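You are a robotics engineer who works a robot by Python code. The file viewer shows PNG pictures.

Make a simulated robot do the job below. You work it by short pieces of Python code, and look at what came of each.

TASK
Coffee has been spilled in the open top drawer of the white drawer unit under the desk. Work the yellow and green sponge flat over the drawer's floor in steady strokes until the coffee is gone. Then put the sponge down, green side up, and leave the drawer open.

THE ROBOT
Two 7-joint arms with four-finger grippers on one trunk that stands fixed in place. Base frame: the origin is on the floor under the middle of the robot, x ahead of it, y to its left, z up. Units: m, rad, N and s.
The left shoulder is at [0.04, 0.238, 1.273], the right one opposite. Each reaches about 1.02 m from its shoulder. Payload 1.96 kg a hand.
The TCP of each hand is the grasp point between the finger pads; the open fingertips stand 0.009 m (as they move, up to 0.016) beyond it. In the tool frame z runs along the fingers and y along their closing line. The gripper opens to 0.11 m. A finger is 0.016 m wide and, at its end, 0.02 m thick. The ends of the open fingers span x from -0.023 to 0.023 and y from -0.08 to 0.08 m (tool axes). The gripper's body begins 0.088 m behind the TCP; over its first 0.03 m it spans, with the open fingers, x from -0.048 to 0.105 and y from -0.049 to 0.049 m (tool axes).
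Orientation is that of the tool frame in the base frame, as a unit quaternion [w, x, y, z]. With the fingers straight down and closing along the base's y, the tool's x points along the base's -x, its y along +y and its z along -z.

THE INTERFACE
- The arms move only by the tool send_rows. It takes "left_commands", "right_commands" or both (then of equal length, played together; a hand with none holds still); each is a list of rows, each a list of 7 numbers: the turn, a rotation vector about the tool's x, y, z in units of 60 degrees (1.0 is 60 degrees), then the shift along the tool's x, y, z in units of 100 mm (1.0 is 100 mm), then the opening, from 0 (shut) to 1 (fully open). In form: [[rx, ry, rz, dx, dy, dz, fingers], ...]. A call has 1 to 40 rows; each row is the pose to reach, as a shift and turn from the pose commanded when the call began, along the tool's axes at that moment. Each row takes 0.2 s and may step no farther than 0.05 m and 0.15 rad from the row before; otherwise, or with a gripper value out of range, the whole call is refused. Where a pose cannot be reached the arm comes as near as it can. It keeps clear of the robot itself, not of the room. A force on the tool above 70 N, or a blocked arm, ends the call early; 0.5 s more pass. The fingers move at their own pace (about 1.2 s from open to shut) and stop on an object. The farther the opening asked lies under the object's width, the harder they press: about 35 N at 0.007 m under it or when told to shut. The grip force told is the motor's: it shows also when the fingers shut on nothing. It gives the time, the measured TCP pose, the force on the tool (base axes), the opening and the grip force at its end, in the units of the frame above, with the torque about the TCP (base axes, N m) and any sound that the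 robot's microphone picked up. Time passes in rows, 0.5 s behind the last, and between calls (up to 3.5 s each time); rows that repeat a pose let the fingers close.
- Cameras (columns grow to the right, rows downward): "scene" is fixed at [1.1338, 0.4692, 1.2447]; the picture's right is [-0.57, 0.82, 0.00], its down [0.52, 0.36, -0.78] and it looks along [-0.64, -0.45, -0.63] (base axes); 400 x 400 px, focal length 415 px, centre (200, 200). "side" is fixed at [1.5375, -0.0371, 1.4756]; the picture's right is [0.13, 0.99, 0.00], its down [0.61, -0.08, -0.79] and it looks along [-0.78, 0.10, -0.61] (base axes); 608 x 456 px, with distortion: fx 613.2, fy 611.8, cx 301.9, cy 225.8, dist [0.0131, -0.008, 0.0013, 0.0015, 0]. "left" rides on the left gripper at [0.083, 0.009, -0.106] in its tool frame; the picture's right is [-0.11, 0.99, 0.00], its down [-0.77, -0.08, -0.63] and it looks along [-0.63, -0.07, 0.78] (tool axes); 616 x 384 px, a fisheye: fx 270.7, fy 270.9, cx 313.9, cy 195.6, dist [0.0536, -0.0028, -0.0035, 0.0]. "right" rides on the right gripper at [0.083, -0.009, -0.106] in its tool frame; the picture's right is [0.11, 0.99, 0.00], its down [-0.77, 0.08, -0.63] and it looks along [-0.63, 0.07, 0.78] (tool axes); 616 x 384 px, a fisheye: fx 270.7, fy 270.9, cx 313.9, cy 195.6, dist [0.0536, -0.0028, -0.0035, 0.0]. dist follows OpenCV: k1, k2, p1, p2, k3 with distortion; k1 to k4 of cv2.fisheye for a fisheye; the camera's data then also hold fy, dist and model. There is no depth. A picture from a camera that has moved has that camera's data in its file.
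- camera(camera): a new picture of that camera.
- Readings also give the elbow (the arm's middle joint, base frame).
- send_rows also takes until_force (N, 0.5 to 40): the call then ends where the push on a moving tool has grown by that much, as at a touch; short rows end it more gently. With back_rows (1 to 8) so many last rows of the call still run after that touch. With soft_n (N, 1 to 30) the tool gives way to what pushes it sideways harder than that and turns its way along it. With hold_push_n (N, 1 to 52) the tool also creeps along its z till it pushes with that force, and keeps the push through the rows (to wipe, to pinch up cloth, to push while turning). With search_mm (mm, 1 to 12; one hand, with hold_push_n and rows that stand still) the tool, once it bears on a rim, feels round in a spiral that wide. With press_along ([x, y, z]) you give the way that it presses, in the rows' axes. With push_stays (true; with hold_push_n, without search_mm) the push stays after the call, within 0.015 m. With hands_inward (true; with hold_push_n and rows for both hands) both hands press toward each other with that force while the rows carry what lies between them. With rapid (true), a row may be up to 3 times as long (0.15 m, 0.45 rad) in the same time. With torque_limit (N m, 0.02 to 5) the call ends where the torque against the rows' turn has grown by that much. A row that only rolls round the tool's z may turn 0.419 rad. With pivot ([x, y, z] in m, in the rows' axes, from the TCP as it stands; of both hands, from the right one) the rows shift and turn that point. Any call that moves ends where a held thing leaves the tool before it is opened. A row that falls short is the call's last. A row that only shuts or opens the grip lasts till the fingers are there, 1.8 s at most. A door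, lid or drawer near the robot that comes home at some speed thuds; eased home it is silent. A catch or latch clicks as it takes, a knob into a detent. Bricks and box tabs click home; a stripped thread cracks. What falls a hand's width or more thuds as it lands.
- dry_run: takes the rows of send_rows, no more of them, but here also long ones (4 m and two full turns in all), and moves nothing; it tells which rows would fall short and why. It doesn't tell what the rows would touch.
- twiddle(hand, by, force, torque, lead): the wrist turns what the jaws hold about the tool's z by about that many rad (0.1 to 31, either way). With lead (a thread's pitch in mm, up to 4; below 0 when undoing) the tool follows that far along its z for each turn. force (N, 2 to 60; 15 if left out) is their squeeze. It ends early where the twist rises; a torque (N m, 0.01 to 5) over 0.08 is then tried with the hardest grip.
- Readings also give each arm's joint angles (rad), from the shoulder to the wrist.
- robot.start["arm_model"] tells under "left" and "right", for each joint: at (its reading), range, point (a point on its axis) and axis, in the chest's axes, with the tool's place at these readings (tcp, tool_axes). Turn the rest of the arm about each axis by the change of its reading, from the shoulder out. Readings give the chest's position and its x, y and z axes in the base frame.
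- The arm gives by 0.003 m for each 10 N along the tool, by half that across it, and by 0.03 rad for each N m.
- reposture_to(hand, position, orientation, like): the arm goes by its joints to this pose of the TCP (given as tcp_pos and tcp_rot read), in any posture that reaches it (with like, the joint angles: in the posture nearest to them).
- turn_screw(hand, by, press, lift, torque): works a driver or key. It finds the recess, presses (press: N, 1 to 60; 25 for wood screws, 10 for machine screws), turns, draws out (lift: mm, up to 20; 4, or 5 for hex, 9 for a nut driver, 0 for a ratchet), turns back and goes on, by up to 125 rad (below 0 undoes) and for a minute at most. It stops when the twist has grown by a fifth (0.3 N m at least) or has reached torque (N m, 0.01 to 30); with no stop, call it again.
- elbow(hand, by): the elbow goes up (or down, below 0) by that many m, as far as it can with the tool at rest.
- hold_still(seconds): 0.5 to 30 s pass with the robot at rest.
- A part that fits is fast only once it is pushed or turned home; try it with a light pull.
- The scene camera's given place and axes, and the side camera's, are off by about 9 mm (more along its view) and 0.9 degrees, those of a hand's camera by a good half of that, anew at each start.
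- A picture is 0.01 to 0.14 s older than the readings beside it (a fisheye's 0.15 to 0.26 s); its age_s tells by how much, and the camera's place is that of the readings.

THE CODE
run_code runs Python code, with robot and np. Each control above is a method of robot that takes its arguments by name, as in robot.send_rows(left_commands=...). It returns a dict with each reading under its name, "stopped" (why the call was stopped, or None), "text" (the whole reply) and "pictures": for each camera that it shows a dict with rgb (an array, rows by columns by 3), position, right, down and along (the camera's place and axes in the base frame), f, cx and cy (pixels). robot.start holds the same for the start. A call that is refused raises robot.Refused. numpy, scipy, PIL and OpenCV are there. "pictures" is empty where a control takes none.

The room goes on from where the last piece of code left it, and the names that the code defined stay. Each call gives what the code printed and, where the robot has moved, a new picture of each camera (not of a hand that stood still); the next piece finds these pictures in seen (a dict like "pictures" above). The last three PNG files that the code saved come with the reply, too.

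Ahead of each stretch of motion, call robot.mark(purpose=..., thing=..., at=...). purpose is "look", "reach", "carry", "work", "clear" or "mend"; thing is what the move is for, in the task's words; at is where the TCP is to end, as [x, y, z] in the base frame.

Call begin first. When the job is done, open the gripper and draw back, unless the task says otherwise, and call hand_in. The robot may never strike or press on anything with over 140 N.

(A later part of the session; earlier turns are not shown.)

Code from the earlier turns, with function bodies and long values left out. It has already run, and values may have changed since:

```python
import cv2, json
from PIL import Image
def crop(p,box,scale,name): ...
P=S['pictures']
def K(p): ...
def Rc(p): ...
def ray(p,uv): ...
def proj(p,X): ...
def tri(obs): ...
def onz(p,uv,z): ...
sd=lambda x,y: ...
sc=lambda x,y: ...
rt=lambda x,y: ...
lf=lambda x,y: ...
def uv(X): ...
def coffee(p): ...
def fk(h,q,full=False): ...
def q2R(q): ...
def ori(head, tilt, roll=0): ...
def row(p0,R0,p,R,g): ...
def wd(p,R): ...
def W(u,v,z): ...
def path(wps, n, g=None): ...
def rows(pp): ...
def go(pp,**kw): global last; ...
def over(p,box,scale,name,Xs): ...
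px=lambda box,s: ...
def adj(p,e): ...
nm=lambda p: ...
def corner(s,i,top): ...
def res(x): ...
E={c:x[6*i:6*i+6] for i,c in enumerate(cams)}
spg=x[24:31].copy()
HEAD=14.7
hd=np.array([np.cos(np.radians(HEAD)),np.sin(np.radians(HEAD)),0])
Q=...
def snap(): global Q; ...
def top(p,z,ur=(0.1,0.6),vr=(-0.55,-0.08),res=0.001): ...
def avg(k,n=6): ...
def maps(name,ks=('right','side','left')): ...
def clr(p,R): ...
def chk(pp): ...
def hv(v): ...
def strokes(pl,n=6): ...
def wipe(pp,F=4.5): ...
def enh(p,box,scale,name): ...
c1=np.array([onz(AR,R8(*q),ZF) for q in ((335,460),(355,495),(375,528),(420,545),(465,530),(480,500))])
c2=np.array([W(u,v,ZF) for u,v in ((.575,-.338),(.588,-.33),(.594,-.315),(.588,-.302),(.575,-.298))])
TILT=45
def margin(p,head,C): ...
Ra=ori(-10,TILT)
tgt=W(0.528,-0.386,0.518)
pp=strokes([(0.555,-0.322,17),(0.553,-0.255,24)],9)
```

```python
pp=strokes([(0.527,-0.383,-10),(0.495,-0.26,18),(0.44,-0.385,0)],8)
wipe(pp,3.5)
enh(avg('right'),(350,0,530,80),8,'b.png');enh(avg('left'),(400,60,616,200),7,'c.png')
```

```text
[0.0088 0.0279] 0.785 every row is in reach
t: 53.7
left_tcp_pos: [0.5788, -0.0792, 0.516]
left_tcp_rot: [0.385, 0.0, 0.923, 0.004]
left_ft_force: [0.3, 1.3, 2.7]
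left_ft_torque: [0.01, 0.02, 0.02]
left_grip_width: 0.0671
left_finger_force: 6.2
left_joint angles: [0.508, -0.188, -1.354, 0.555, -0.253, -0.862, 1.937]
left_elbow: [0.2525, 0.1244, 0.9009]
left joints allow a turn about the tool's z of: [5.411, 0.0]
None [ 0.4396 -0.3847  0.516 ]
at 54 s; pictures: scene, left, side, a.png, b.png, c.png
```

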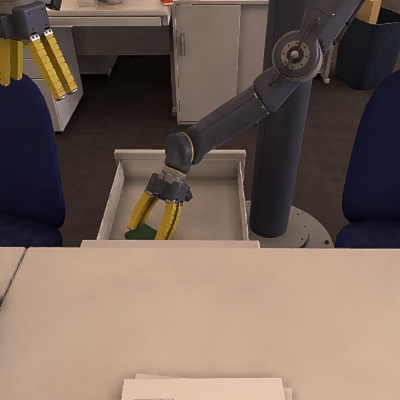

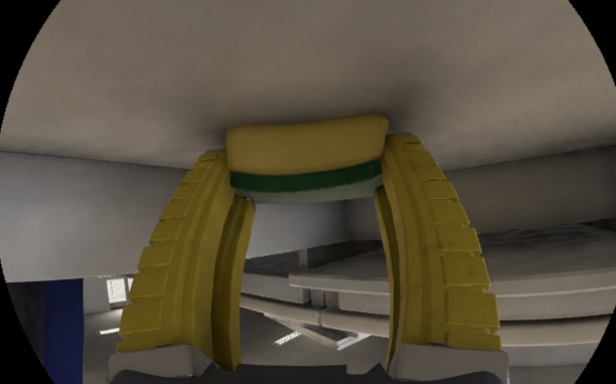

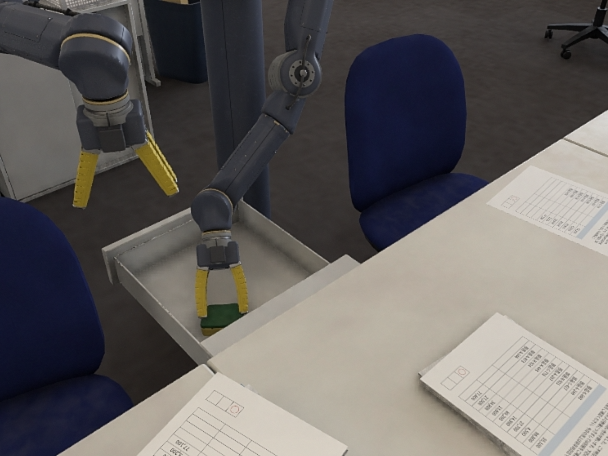

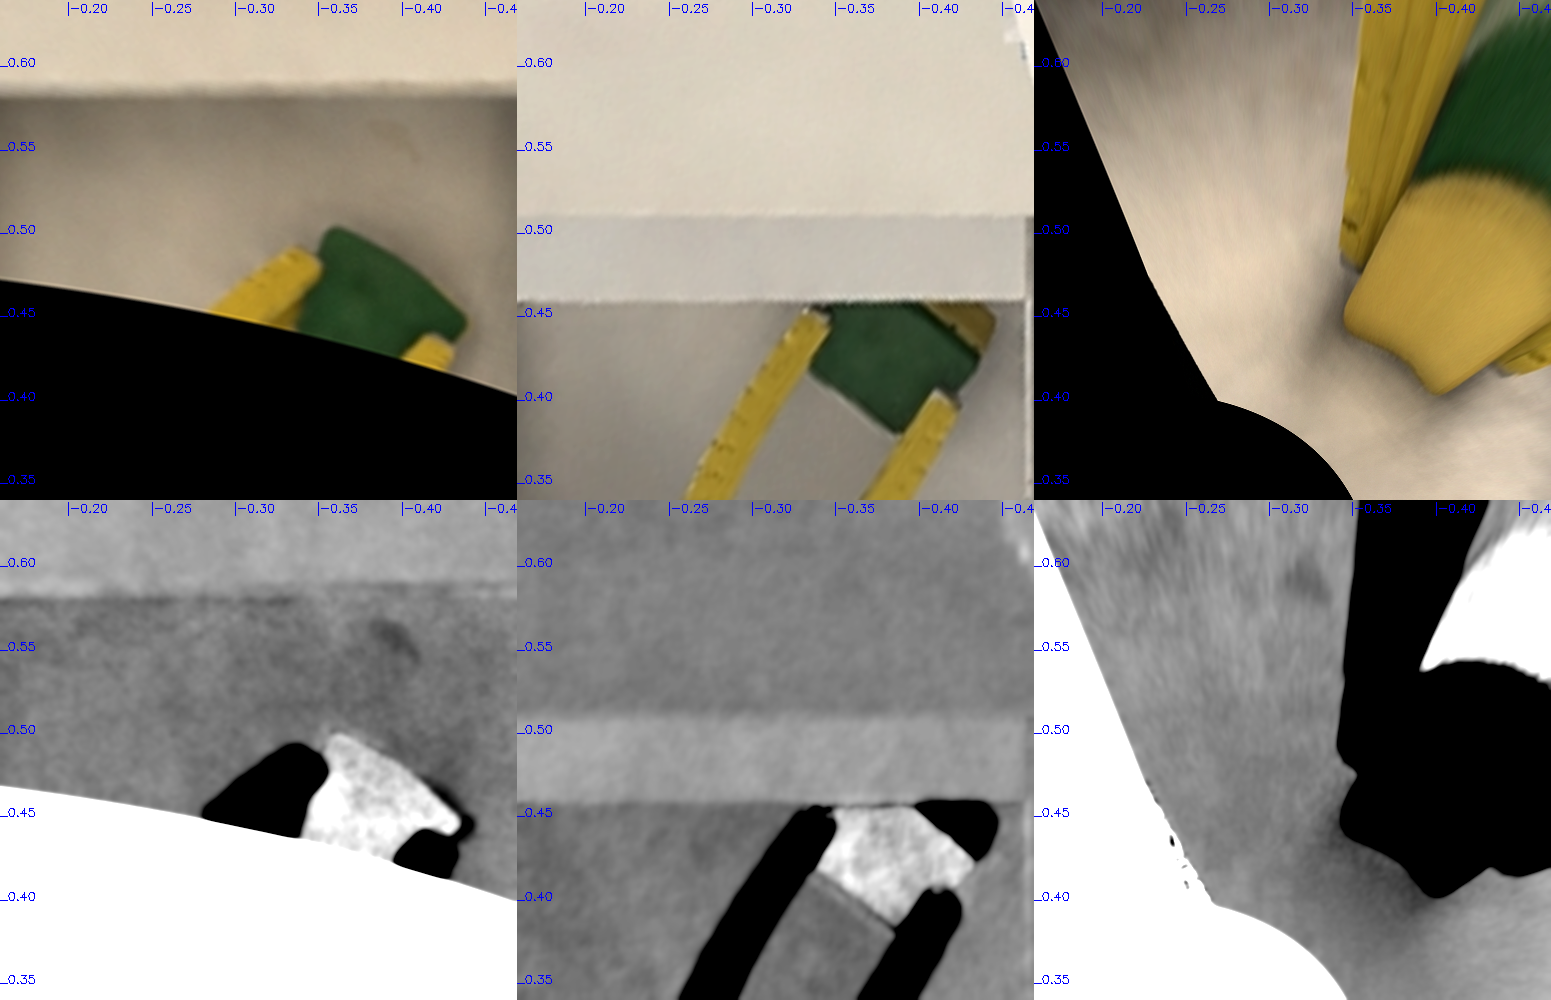

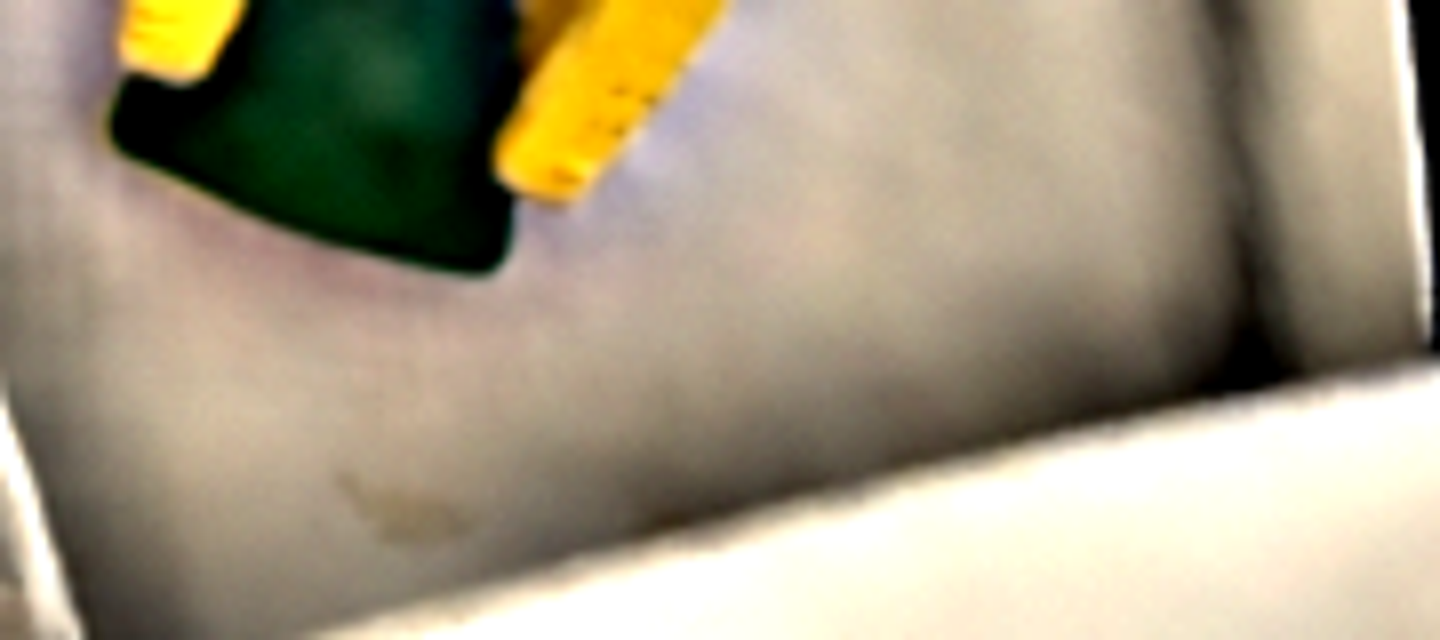

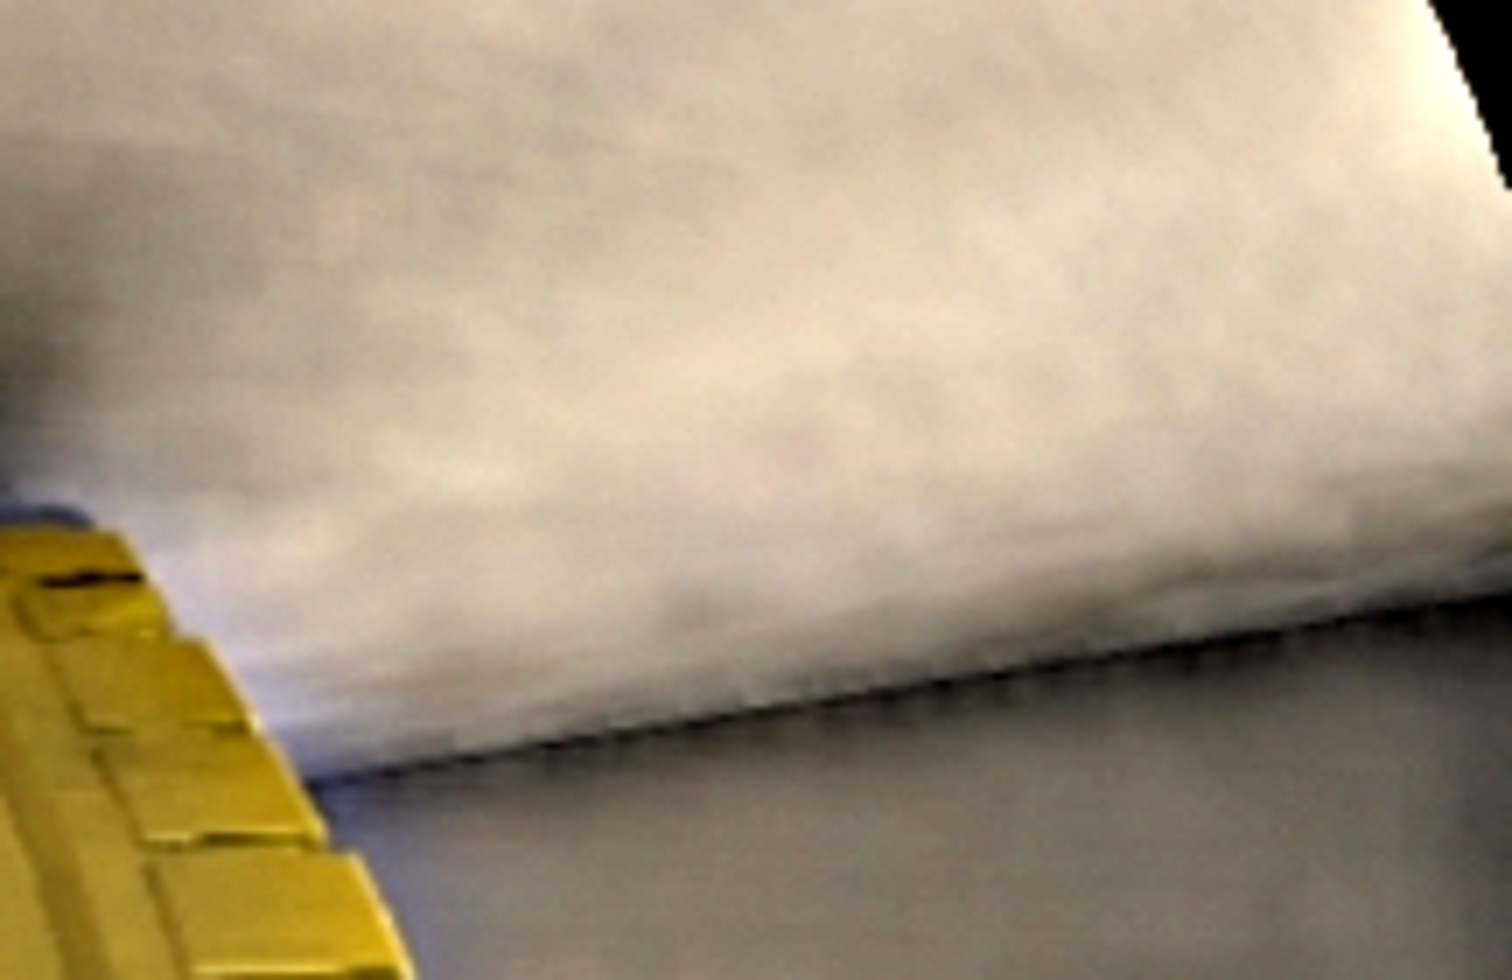

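```python
mid=W(0.445,-0.375,0.63)
pp=path([(mid,ori(4,TILT))],7)
if chk(pp):
    robot.mark(purpose='carry',thing='yellow and green sponge',at=mid.tolist())
    r=go(pp);snap();maps('a.png');enh(avg('left'),(100,0,616,200),3,'c.png');crop(Q['side'],(160,190,280,345),7,'b.png')
```

```text
[0.0572 0.1138] 0.7693 every row is in reach
t: 55.8
left_tcp_pos: [0.5784, -0.0679, 0.6301]
left_tcp_rot: [0.381, -0.031, 0.924, 0.013]
left_ft_force: [0.0, -0.1, 0.3]
left_ft_torque: [0.03, -0.01, -0.02]
left_grip_width: 0.0671
left_finger_force: 5.6
left_joint angles: [0.461, -0.002, -1.197, 1.194, 0.031, -1.353, 1.773]
left_elbow: [0.2495, 0.2073, 0.8808]
left joints allow a turn about the tool's z of: [5.76, -1.047]
at 56 s; pictures: scene, left, side, a.png, c.png, b.png
```

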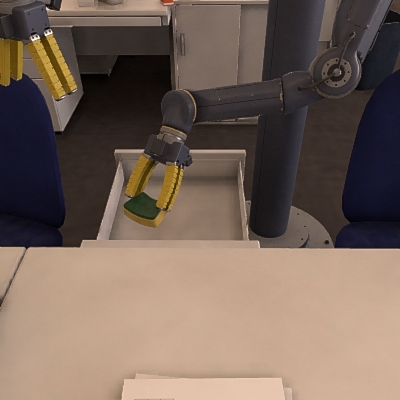

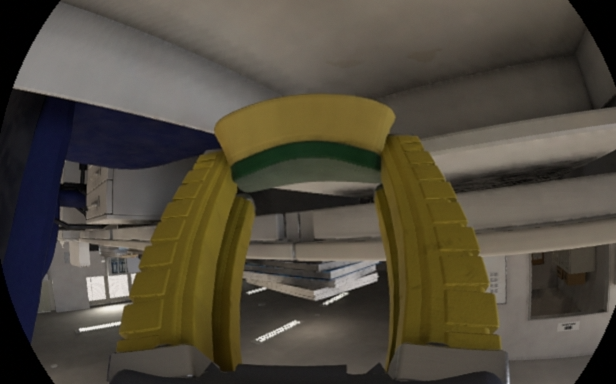

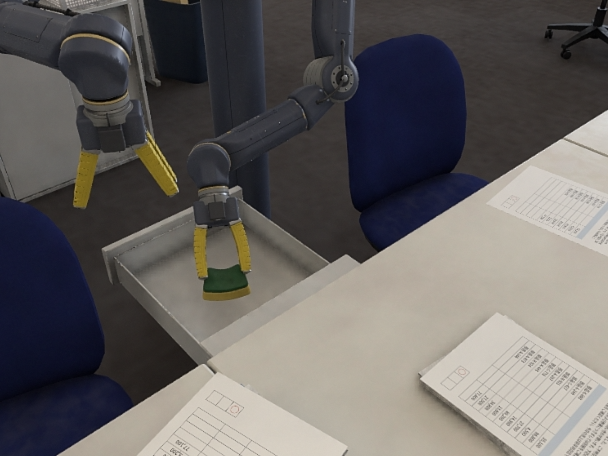

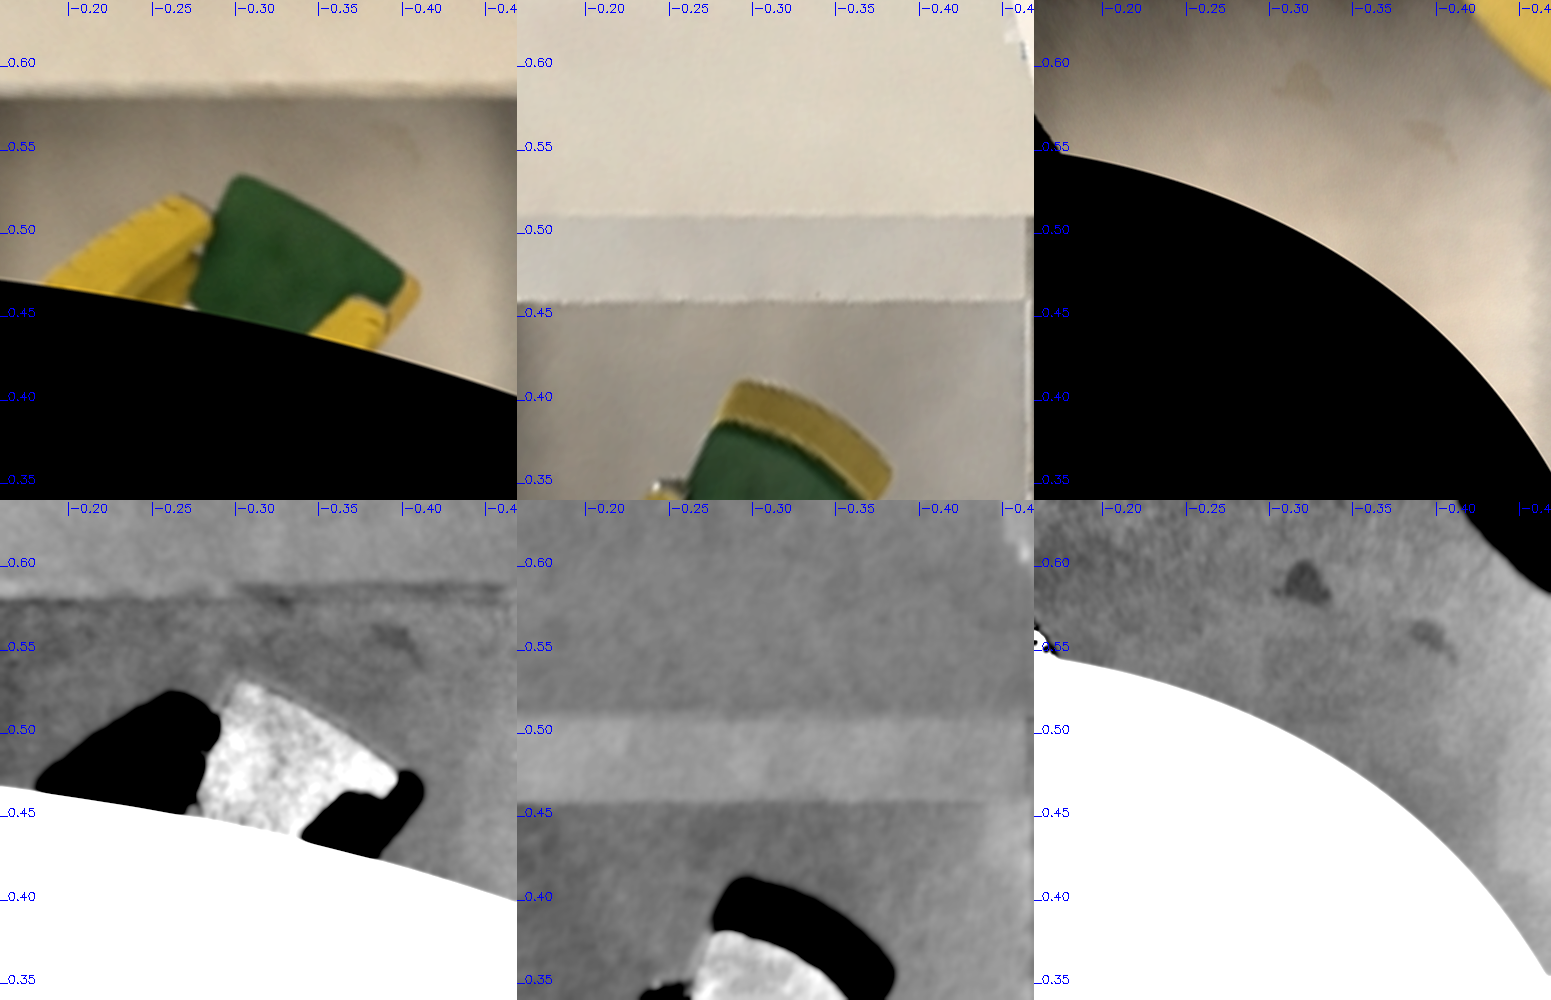

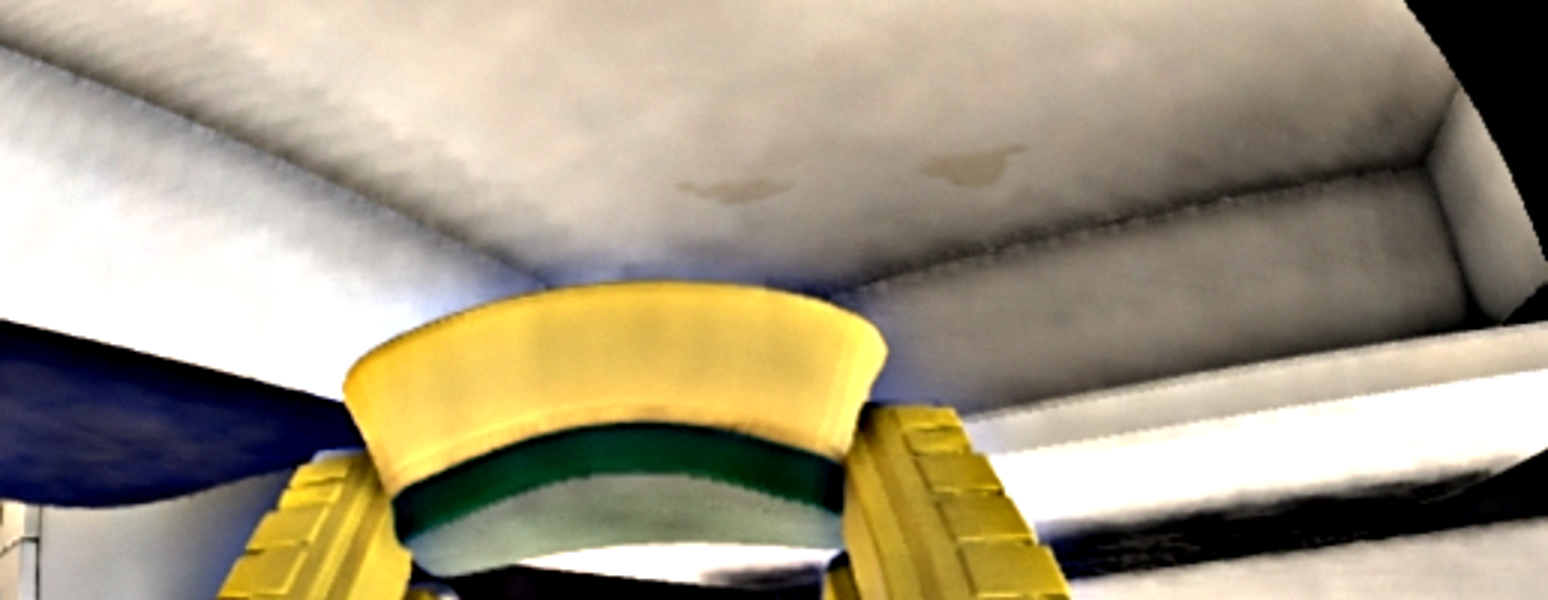

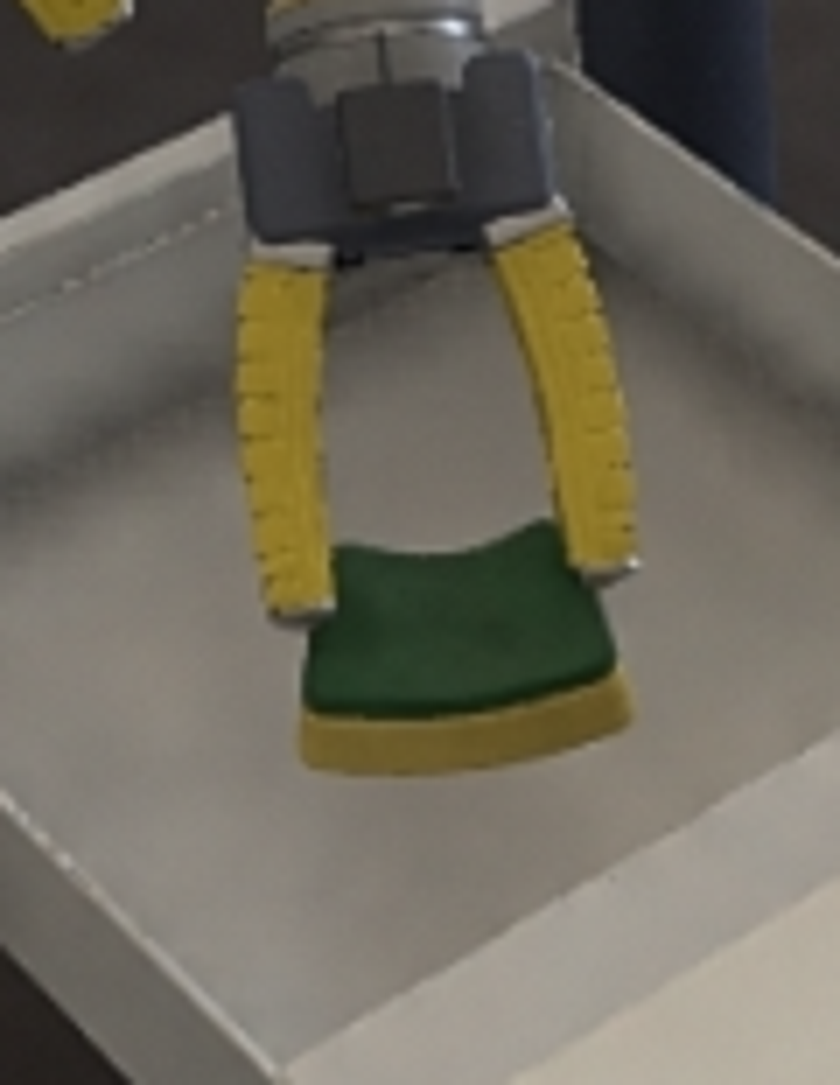

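```python
X=onz(adj(Q['side'],E['side']),px((160,190),7)(615,877),0.6);print(uv(X))
tiles=[]
for k in ('side','right','scene'):
    p=avg(k,3);c=proj(adj(p,E[k]),X).round().astype(int);print(k,c)
    tiles.append(np.vstack([cv2.resize(q['rgb'][c[1]-20:c[1]+20,c[0]-20:c[0]+20],None,fx=10,fy=10,interpolation=cv2.INTER_CUBIC) for q in (p,P[k])]))
Image.fromarray(np.hstack(tiles)).save('a.png')
```

```text
[ 0.5557 -0.4014  0.6   ]
side [247 315]
right [417  78]
scene [131 240]
at 56 s; pictures: a.png
```

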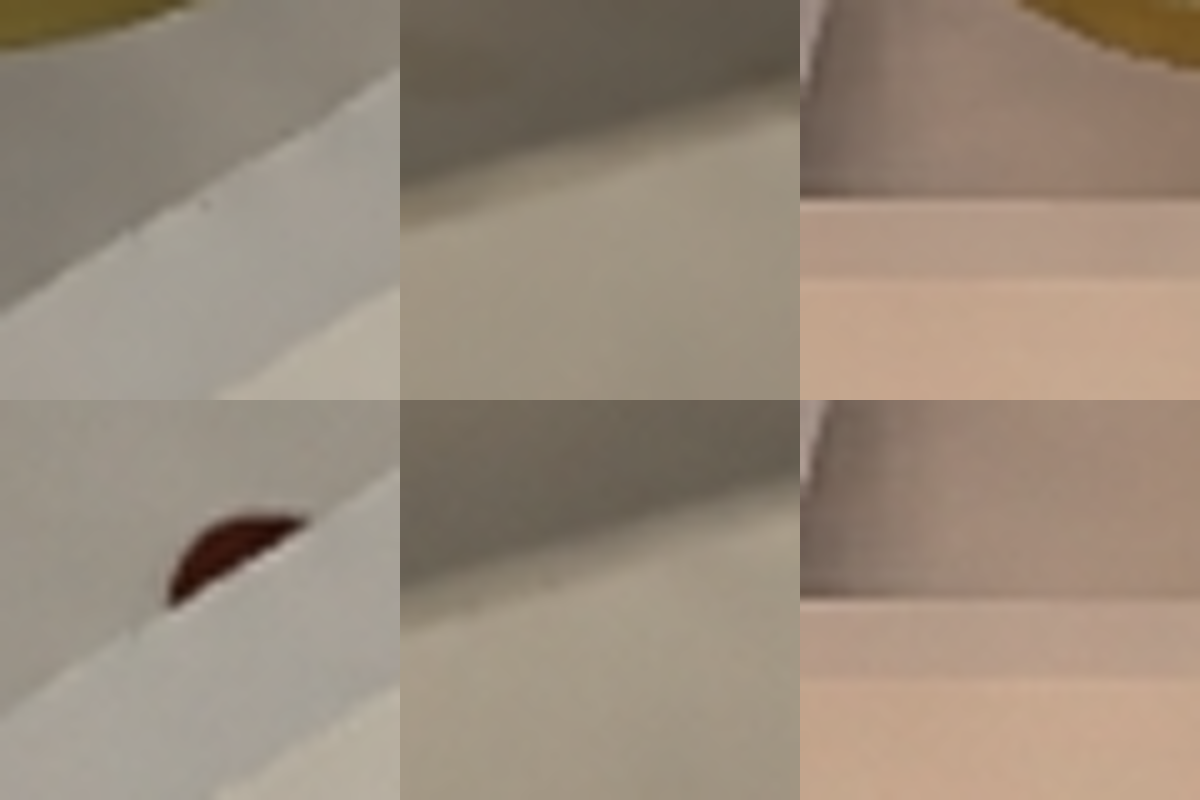

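```python
RP=ori(HEAD,TILT);put=np.array([spg[0],spg[1],0.7355])-0.016*hd
pp=path([(W(.48,-.36,.74),ori(8,TILT)),(W(.60,-.345,.79),ori(12,TILT)),(put-0.025*hd+[0,0,.04],RP),(put,RP)],19)
if chk(pp):
    robot.mark(purpose='carry',thing='yellow and green sponge',at=put.tolist())
    r=go(pp);print(r['stopped'])
```

```text
[0.0683 1.    ] 0.7684 every row is in reach
t: 60.0
left_tcp_pos: [0.8504, 0.1406, 0.7358]
left_tcp_rot: [0.38, -0.12, 0.916, 0.047]
left_ft_force: [-0.6, 0.2, 0.5]
left_ft_torque: [0.0, 0.01, 0.02]
left_grip_width: 0.0671
left_finger_force: 6.6
left_joint angles: [0.888, 0.051, -0.963, 0.646, 0.281, -0.953, 1.368]
left_elbow: [0.3969, 0.2331, 1.0075]
left joints allow a turn about the tool's z of: [4.887, -2.269]
None
at 60 s; pictures: scene, left, side
```

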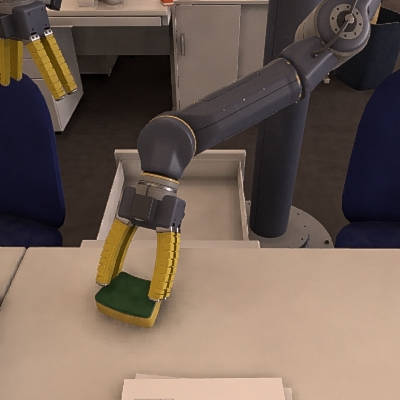

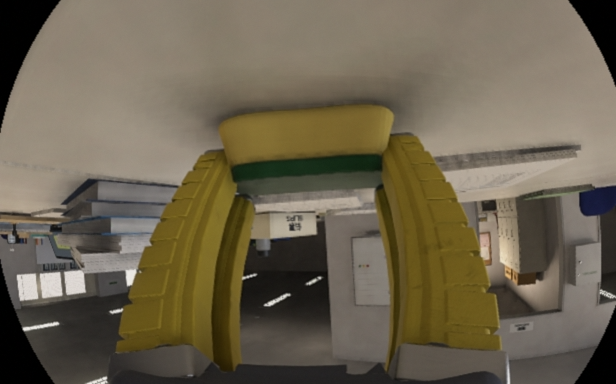

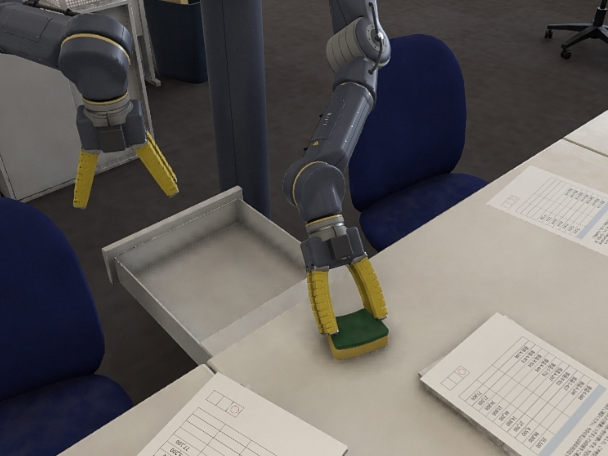

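```python
out=np.array([0.66,0.13,0.92])
pp=[(put,RP,1.0)]+path([(put-0.06*RP[:,2],RP),(out,ori(10,10))],12,1.0)
if chk(pp):
    robot.mark(purpose='clear',thing='yellow and green sponge',at=out.tolist())
    r=go(pp);print(r['stopped']);snap();maps('a.png');enh(avg('right'),(330,0,550,100),6,'b.png')
    Image.fromarray(np.hstack([np.clip(abs(Q[k]['rgb'].astype(float)*P[k]['rgb'].mean()/Q[k]['rgb'].mean()-P[k]['rgb'])*4,0,255).astype('u1')[:400] for k in ('side','scene')])).save('c.png')
```

```text
[0.1083 1.    ] 0.7684 every row is in reach
t: 63.7
left_tcp_pos: [0.6591, 0.1307, 0.9206]
left_tcp_rot: [0.089, -0.089, 0.992, 0.007]
left_ft_force: [-0.5, 0.3, 0.4]
left_ft_torque: [-0.01, -0.02, 0.01]
left_grip_width: 0.1101
left_finger_force: 0.0
left_joint angles: [0.812, 0.213, -0.625, 1.58, 1.618, -2.632, 1.927]
left_elbow: [0.3759, 0.3141, 0.9904]
left joints allow a turn about the tool's z of: [4.887, -1.047]
None
at 64 s; pictures: scene, left, side, a.png, b.png, c.png
```

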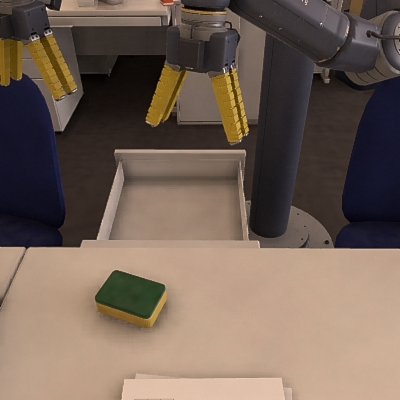

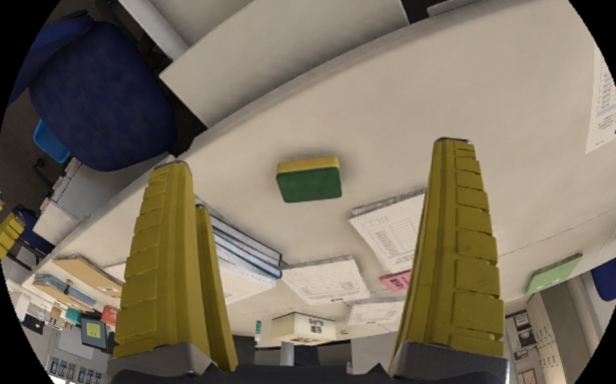

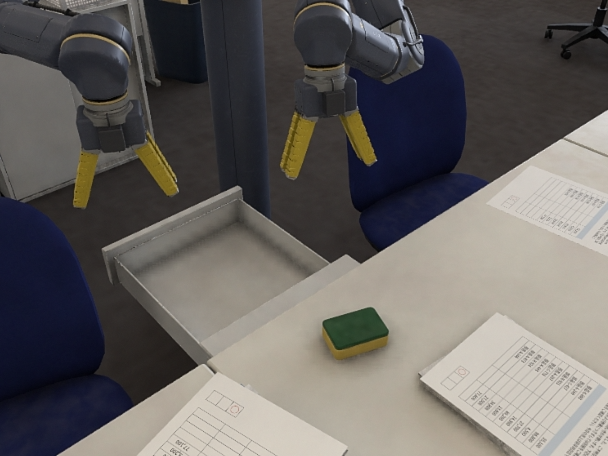

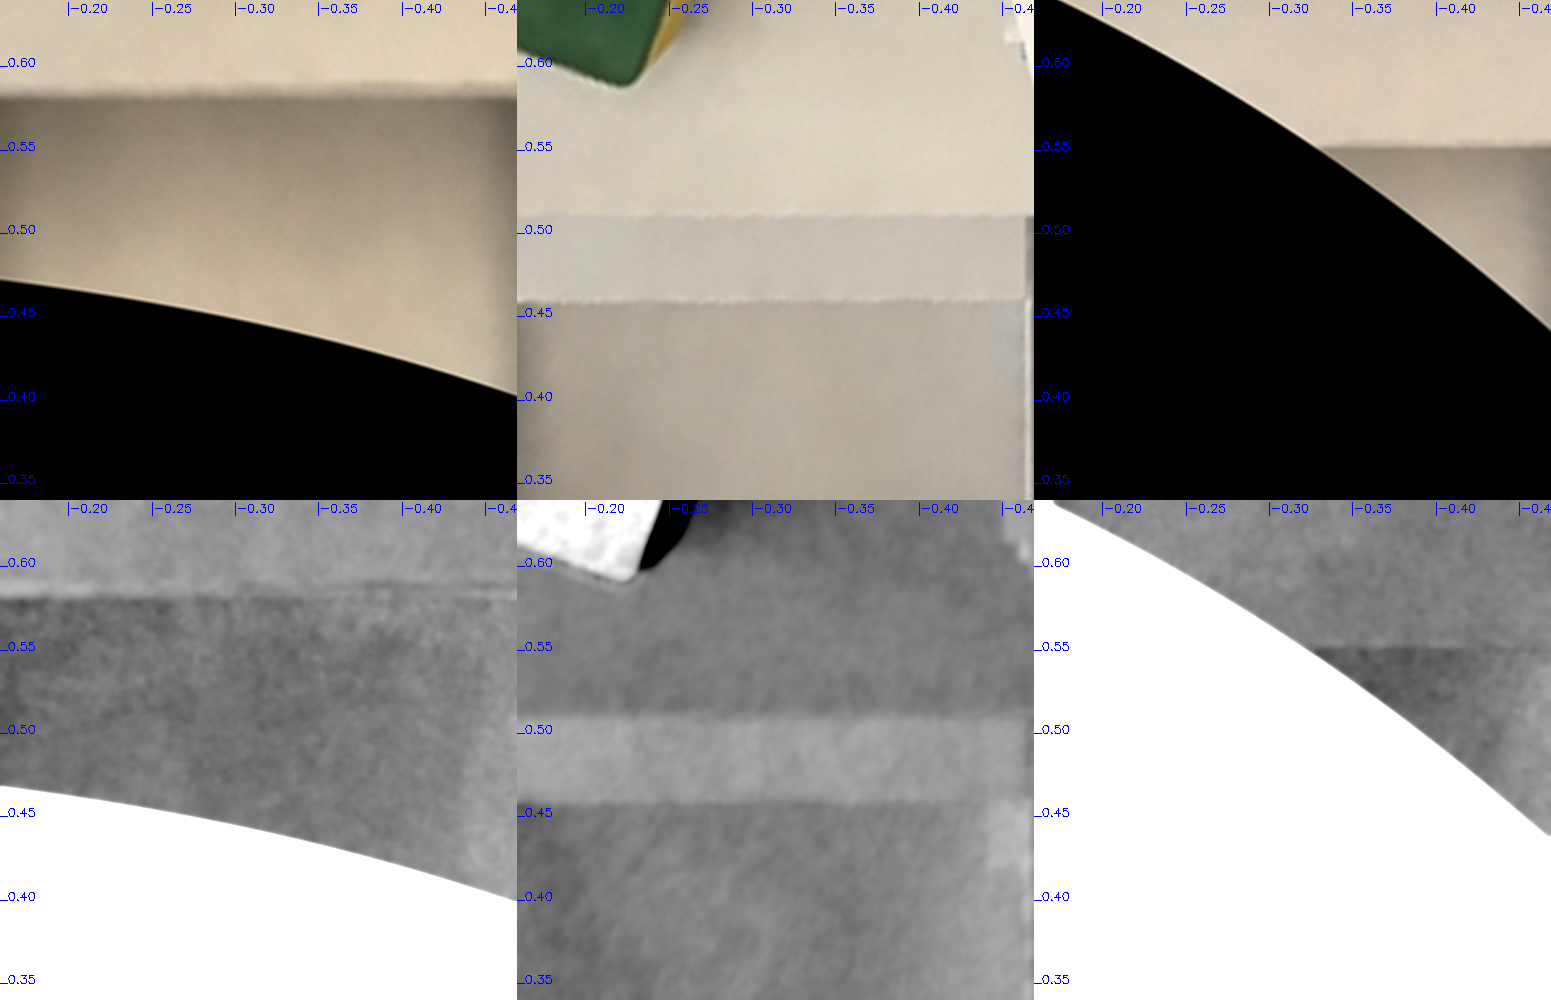

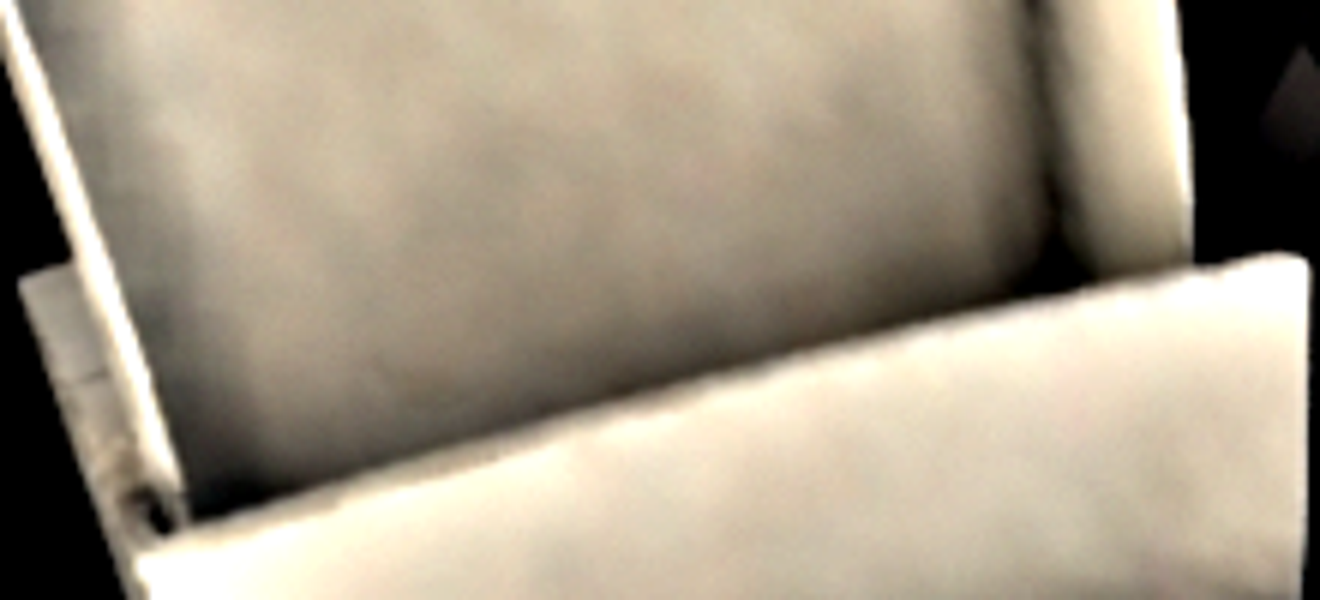

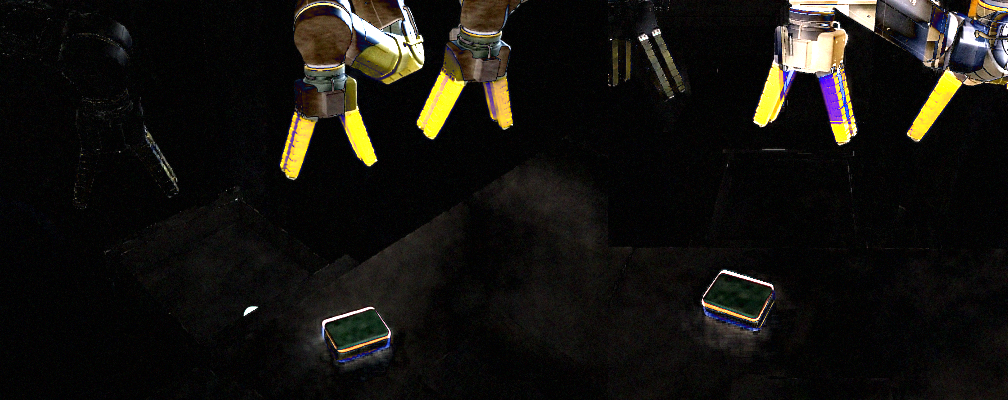

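Request:
hand_in()

```text
Handed in.
```

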